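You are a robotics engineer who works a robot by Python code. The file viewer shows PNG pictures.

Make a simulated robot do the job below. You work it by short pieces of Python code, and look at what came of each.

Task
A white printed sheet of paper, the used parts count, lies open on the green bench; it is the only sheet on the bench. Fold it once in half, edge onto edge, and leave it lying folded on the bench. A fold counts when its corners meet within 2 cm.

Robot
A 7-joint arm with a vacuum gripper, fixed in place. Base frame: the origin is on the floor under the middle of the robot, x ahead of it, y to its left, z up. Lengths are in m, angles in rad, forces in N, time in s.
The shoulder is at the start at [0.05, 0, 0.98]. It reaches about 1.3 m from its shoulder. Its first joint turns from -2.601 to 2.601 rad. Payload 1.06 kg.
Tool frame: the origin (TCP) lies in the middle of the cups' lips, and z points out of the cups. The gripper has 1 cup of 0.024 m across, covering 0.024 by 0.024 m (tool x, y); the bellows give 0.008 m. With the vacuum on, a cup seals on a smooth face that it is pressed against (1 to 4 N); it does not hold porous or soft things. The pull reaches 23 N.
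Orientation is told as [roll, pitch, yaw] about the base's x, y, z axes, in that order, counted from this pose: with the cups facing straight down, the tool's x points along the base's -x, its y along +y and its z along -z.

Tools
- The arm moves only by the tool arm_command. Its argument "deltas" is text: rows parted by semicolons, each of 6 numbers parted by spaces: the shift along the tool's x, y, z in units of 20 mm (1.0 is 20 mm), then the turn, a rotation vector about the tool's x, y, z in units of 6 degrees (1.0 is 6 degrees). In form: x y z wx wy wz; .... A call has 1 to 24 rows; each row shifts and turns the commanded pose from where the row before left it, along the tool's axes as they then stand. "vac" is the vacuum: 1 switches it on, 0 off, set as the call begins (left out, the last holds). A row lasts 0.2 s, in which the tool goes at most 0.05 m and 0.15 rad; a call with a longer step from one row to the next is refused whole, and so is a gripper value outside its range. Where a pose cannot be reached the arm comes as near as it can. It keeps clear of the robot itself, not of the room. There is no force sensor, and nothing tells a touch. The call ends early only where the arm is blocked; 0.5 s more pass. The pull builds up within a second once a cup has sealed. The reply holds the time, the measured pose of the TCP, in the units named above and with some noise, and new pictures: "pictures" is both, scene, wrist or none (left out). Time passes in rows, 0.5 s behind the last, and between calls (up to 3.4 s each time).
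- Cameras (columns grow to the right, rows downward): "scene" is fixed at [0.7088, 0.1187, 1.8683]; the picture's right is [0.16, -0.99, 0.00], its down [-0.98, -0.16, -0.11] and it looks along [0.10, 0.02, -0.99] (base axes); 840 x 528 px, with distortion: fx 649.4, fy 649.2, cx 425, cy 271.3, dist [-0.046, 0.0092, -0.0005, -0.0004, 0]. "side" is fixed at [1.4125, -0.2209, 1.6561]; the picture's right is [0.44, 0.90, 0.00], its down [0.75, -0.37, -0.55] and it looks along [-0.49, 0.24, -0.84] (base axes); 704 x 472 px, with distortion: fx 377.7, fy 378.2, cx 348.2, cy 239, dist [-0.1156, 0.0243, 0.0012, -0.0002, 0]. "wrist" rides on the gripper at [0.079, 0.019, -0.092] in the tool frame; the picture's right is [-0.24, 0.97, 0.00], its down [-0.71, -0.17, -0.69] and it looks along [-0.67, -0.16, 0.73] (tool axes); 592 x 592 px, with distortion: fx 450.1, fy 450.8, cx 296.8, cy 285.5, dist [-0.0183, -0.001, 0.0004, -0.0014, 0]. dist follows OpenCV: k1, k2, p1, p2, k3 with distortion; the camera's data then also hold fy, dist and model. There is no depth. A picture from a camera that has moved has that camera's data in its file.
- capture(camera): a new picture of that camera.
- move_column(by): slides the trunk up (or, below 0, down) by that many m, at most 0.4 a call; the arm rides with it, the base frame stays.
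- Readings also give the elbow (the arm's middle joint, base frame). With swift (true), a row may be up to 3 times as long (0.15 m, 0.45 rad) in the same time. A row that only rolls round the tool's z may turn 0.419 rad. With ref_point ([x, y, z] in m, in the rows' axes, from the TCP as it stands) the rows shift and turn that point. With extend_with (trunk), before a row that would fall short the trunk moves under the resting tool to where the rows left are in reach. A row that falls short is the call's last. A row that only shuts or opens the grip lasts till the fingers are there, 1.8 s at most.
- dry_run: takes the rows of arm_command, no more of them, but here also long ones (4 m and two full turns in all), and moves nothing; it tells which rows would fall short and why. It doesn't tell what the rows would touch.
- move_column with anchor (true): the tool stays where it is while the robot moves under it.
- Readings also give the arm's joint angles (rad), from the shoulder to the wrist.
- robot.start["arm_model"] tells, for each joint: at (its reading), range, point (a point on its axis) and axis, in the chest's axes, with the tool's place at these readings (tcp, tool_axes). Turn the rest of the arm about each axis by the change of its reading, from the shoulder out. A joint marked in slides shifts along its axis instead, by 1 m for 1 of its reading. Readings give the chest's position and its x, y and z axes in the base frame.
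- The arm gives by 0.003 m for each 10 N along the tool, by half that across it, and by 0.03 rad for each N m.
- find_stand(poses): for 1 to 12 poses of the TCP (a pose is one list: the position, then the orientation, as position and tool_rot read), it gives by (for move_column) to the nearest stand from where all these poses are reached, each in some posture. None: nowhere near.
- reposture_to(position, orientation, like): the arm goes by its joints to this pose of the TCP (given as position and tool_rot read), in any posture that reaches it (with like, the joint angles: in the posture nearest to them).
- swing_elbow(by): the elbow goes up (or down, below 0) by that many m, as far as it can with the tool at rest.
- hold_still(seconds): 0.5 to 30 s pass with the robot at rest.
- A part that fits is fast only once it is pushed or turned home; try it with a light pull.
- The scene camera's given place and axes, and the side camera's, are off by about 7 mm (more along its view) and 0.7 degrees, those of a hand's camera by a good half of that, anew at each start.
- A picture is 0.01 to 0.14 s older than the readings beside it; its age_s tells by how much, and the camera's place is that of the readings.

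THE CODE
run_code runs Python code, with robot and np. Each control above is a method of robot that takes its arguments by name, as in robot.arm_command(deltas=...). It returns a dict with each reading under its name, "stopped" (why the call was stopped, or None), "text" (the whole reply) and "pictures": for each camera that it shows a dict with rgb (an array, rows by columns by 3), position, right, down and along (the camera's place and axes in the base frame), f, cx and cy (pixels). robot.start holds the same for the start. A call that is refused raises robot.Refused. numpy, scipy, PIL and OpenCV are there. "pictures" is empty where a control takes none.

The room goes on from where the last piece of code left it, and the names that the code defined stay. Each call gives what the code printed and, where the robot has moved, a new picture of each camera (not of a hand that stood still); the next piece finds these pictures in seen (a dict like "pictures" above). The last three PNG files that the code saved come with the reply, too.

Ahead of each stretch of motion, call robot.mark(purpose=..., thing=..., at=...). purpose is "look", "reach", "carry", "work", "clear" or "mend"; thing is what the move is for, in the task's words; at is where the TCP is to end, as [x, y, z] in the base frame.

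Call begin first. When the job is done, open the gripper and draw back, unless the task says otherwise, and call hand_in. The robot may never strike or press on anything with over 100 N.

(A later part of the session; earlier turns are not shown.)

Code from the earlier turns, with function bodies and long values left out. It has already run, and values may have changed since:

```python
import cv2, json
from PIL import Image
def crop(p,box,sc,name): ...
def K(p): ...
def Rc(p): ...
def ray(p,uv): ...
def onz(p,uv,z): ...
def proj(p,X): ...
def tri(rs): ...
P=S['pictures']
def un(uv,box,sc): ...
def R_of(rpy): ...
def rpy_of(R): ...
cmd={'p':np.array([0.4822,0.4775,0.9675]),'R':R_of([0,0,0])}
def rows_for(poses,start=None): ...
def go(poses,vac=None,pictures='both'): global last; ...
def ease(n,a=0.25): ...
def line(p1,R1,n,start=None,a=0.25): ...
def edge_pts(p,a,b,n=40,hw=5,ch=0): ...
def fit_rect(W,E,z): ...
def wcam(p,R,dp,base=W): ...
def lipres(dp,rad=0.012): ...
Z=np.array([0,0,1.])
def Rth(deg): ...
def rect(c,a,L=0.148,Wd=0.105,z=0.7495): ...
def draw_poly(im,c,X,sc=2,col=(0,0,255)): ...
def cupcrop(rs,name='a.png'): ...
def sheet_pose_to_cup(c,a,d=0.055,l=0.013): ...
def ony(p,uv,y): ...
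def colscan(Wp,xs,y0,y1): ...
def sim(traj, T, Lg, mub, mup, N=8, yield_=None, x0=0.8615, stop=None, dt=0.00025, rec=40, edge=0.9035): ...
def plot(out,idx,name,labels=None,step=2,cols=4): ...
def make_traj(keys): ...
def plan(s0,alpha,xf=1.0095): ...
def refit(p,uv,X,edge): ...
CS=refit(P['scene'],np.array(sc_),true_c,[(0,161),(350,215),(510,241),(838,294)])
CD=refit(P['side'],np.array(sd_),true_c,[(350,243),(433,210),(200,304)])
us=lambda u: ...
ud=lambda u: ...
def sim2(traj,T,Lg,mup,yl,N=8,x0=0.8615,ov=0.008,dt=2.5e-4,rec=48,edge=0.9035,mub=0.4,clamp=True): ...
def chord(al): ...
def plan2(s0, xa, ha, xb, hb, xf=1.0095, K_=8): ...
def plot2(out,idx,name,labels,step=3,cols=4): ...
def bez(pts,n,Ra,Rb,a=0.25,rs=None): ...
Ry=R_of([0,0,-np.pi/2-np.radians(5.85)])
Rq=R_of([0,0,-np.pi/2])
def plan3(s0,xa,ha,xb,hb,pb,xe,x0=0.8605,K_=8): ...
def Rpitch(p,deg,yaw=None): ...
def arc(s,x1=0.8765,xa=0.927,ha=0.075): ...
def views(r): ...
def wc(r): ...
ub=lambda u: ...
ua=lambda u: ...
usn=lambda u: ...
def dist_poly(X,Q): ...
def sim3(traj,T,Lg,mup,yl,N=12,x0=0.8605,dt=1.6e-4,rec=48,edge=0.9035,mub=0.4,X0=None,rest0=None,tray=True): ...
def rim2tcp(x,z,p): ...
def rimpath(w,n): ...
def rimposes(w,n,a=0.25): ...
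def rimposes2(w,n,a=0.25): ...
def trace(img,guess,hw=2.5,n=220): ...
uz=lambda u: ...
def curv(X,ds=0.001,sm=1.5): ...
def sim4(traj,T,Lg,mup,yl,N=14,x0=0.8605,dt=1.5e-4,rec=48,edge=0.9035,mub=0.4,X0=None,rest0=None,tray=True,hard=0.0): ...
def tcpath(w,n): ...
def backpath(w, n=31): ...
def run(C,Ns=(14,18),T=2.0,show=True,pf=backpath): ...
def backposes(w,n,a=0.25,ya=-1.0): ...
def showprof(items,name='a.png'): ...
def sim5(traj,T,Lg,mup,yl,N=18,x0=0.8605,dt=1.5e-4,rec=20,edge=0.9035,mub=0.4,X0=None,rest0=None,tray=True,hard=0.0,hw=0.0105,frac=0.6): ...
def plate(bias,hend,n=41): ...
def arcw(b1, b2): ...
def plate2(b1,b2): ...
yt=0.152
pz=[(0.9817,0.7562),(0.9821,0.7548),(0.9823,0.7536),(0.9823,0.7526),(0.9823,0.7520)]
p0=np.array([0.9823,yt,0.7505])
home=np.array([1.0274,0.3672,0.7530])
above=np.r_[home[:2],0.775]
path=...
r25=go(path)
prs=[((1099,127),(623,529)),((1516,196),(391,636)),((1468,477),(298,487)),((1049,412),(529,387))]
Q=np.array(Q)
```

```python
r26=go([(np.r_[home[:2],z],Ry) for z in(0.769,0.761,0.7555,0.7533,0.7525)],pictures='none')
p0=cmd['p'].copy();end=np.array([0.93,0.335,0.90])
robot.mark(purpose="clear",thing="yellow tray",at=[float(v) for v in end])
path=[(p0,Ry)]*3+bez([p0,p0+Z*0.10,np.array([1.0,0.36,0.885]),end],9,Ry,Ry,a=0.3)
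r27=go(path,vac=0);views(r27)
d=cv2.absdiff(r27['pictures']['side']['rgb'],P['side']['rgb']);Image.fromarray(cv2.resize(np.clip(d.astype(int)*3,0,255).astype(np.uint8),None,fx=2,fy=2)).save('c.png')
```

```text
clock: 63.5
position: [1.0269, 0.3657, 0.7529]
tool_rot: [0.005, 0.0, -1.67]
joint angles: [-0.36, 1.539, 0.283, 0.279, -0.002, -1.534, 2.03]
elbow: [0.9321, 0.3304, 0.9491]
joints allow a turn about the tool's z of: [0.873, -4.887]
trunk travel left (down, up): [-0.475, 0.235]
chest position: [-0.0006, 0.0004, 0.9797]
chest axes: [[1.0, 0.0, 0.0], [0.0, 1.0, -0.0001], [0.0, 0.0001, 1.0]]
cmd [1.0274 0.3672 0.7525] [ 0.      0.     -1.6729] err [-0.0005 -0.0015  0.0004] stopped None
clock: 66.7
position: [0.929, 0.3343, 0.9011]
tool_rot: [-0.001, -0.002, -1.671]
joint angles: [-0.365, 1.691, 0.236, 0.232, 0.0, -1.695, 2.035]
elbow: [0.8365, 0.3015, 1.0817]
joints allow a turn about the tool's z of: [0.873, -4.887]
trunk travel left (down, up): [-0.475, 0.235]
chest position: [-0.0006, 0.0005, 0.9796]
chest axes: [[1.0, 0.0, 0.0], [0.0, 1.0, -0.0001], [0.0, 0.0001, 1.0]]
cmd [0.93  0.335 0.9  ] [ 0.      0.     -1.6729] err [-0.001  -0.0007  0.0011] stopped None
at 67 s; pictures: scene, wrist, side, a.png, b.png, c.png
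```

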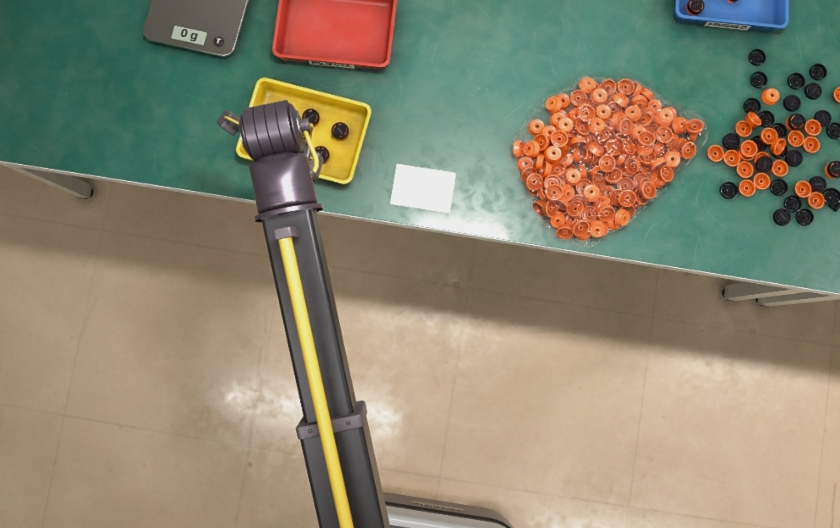

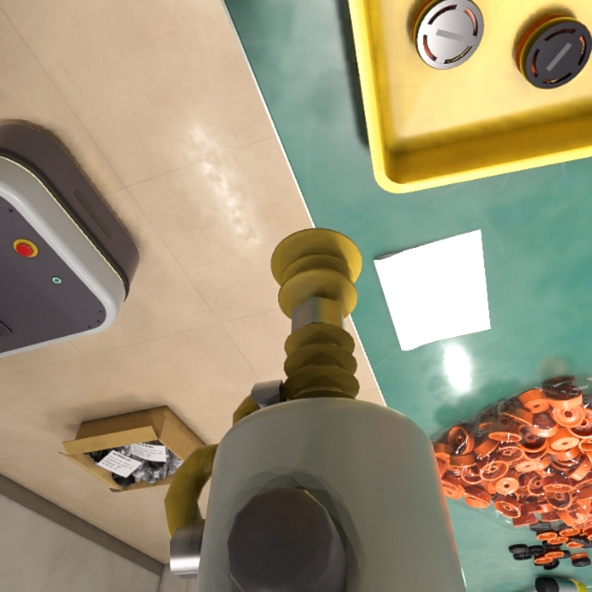

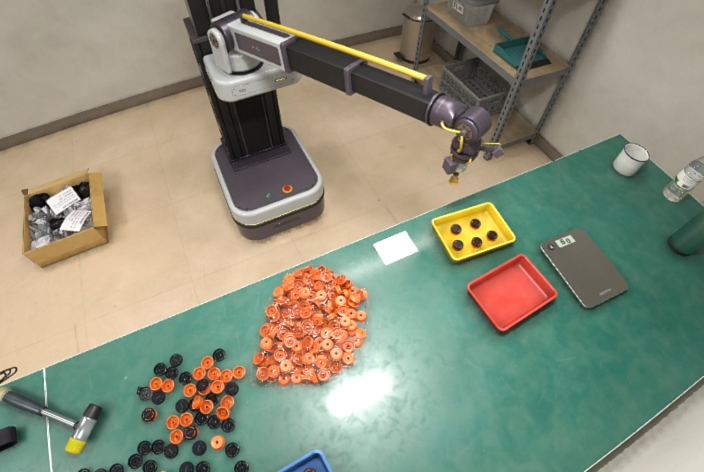

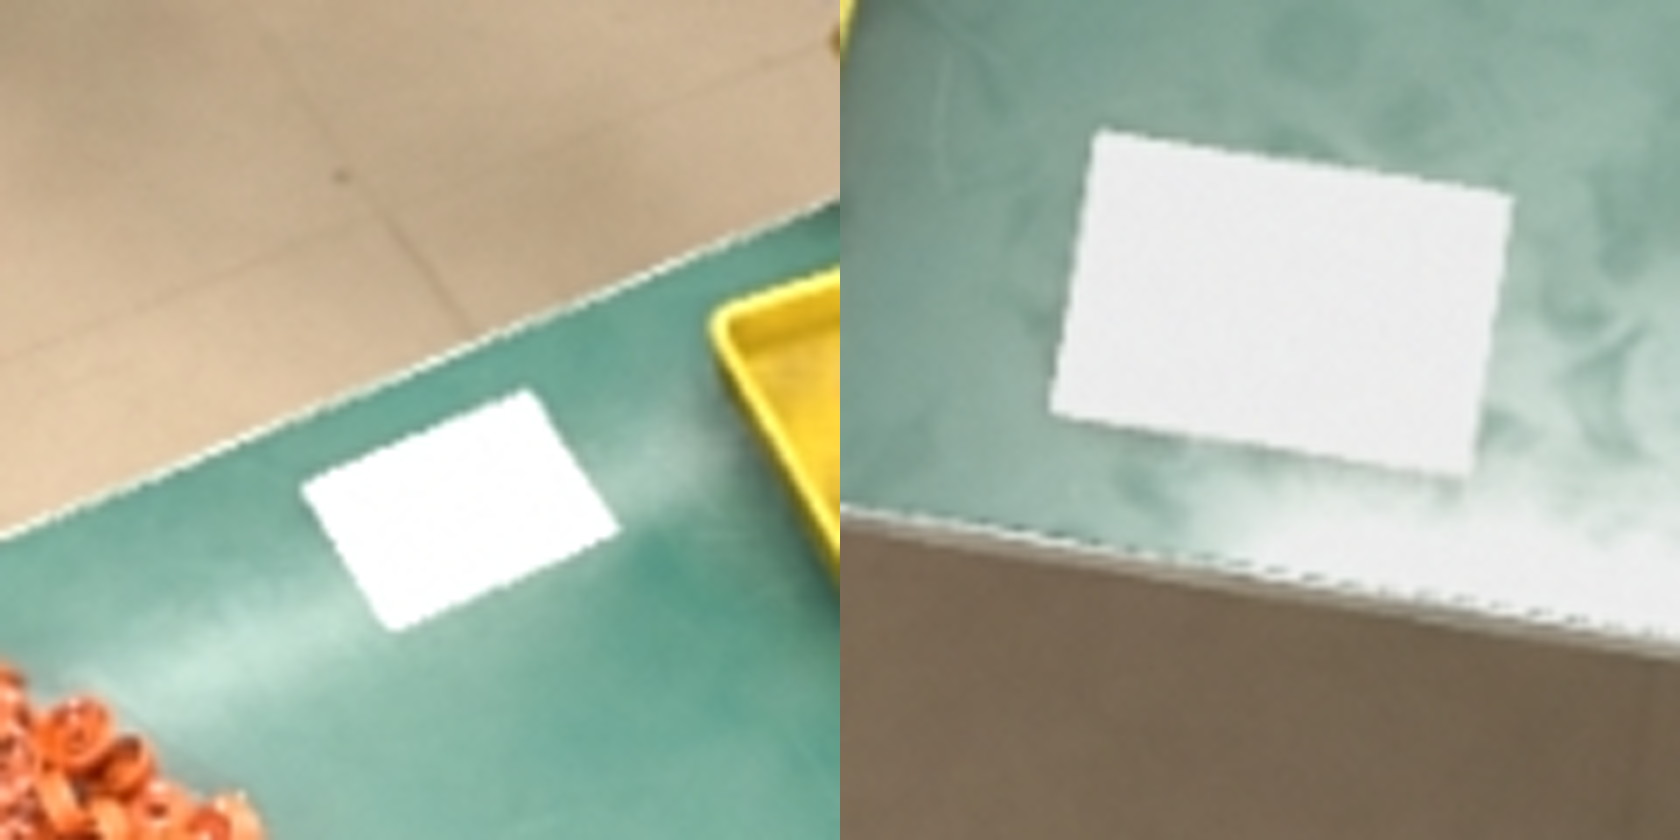

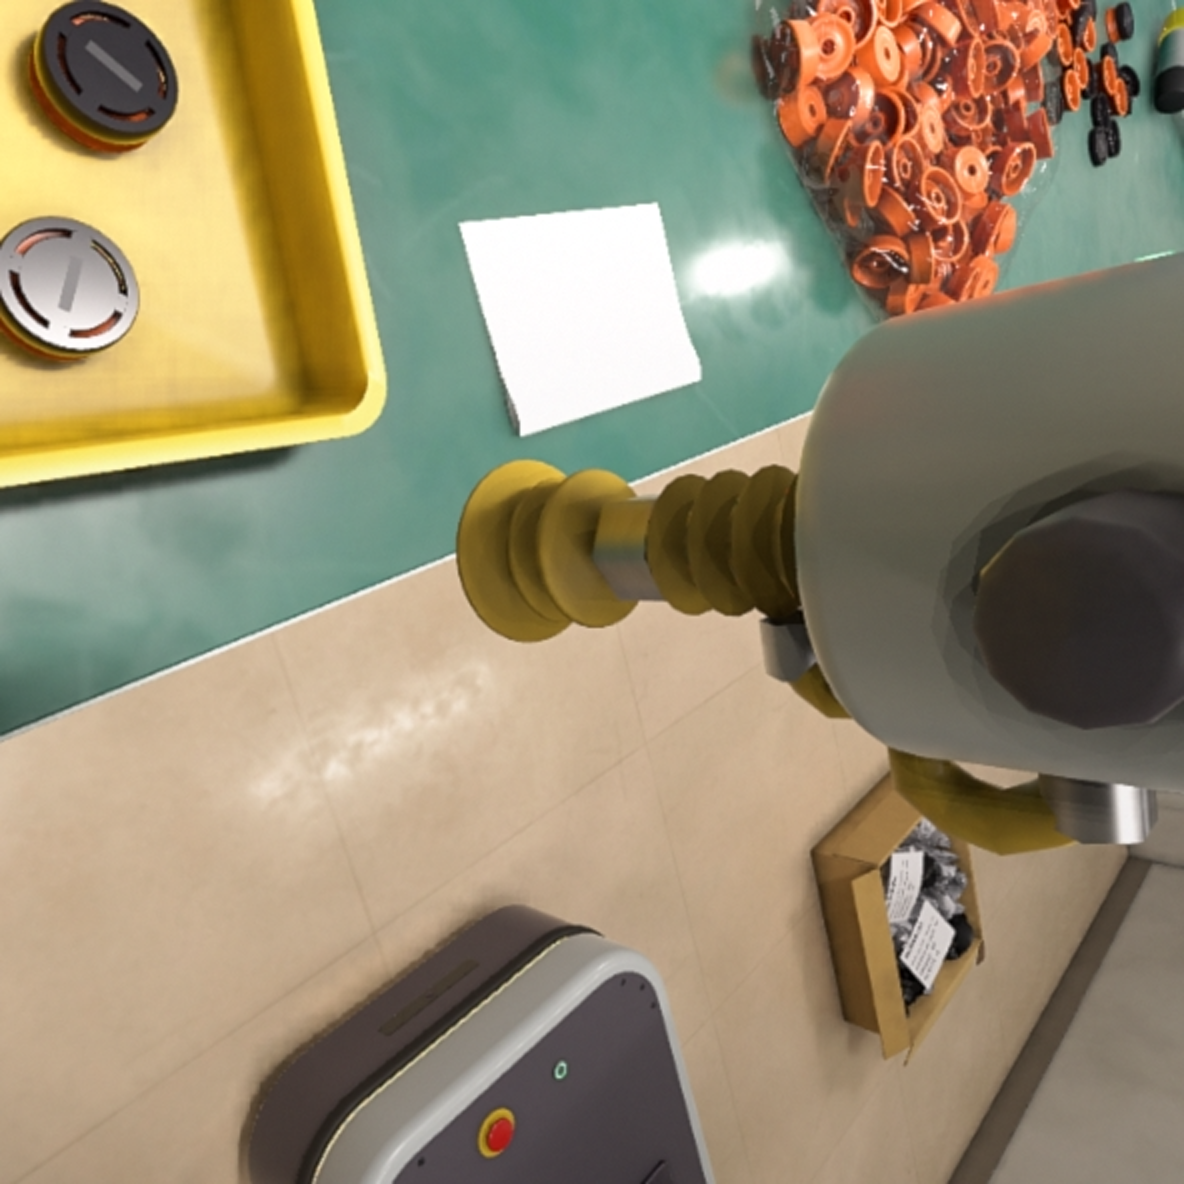

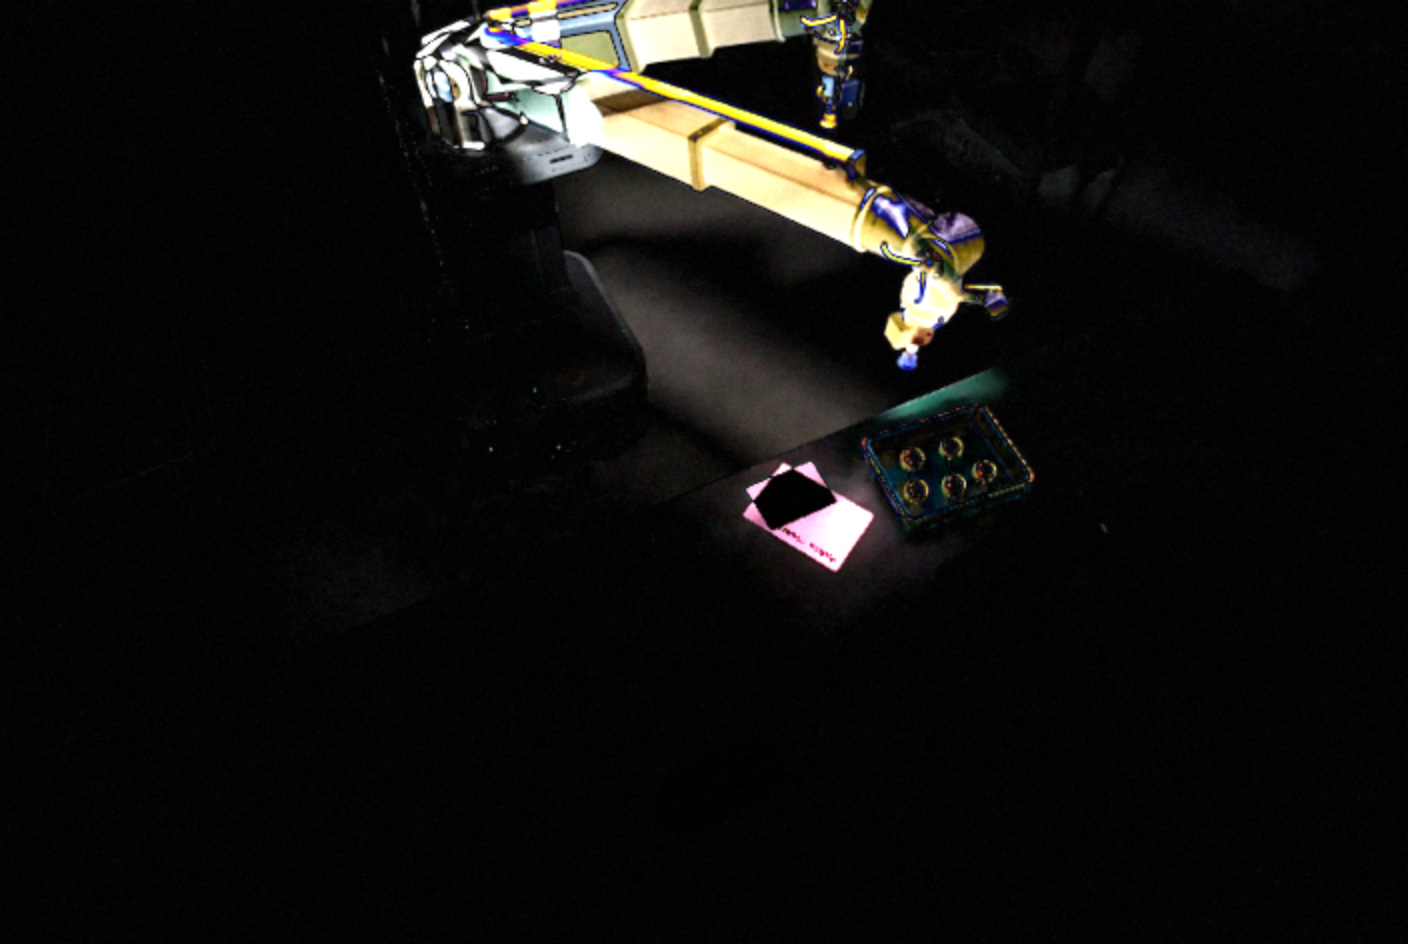

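```python
c=wc(r27)
for w_,(a,b) in zip([(459,223),(658,203),(701,378),(520,437)],prs):
    X,er=tri([ray(c,ub(w_)),ray(CS,usn(a)),ray(CD,ua(b))]);print(X,np.round(er,4))
crop(r27['pictures']['wrist'],(360,215,505,365),8,'a.png')
```

```text
[1.0077 0.2036 0.7511] [0.0005 0.0008 0.0005]
[1.0084 0.0972 0.7496] [0.0004 0.0007 0.0007]
[0.9349 0.0969 0.7521] [0.0009 0.0013 0.0012]
[0.934  0.2037 0.7535] [0.0006 0.0003 0.0006]
at 67 s; pictures: a.png
```

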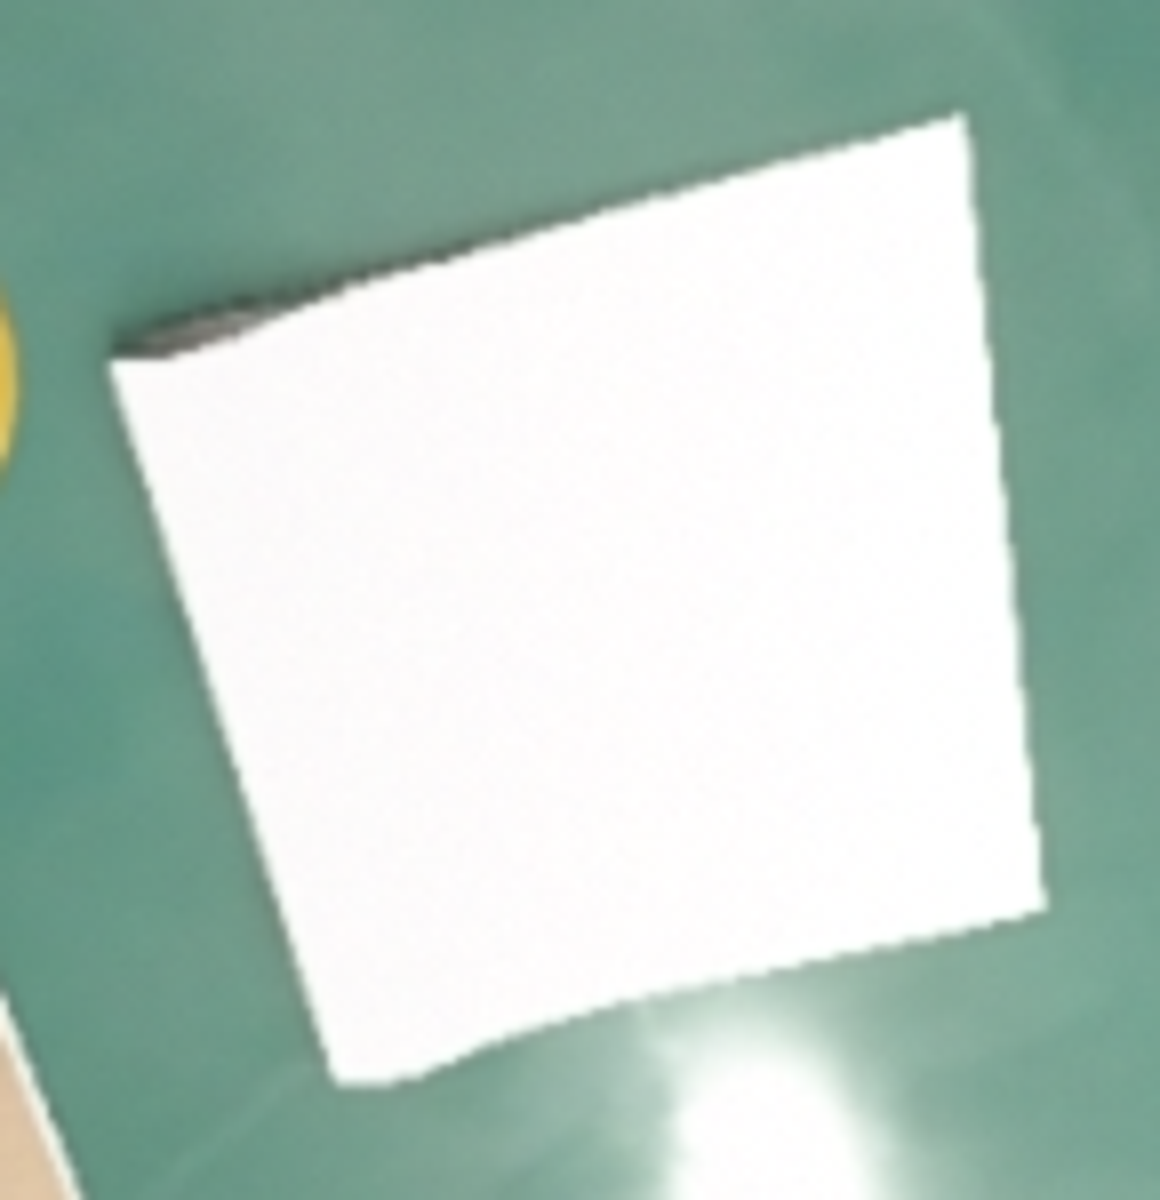

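Request:
hand_in()

```text
Handed in.
```

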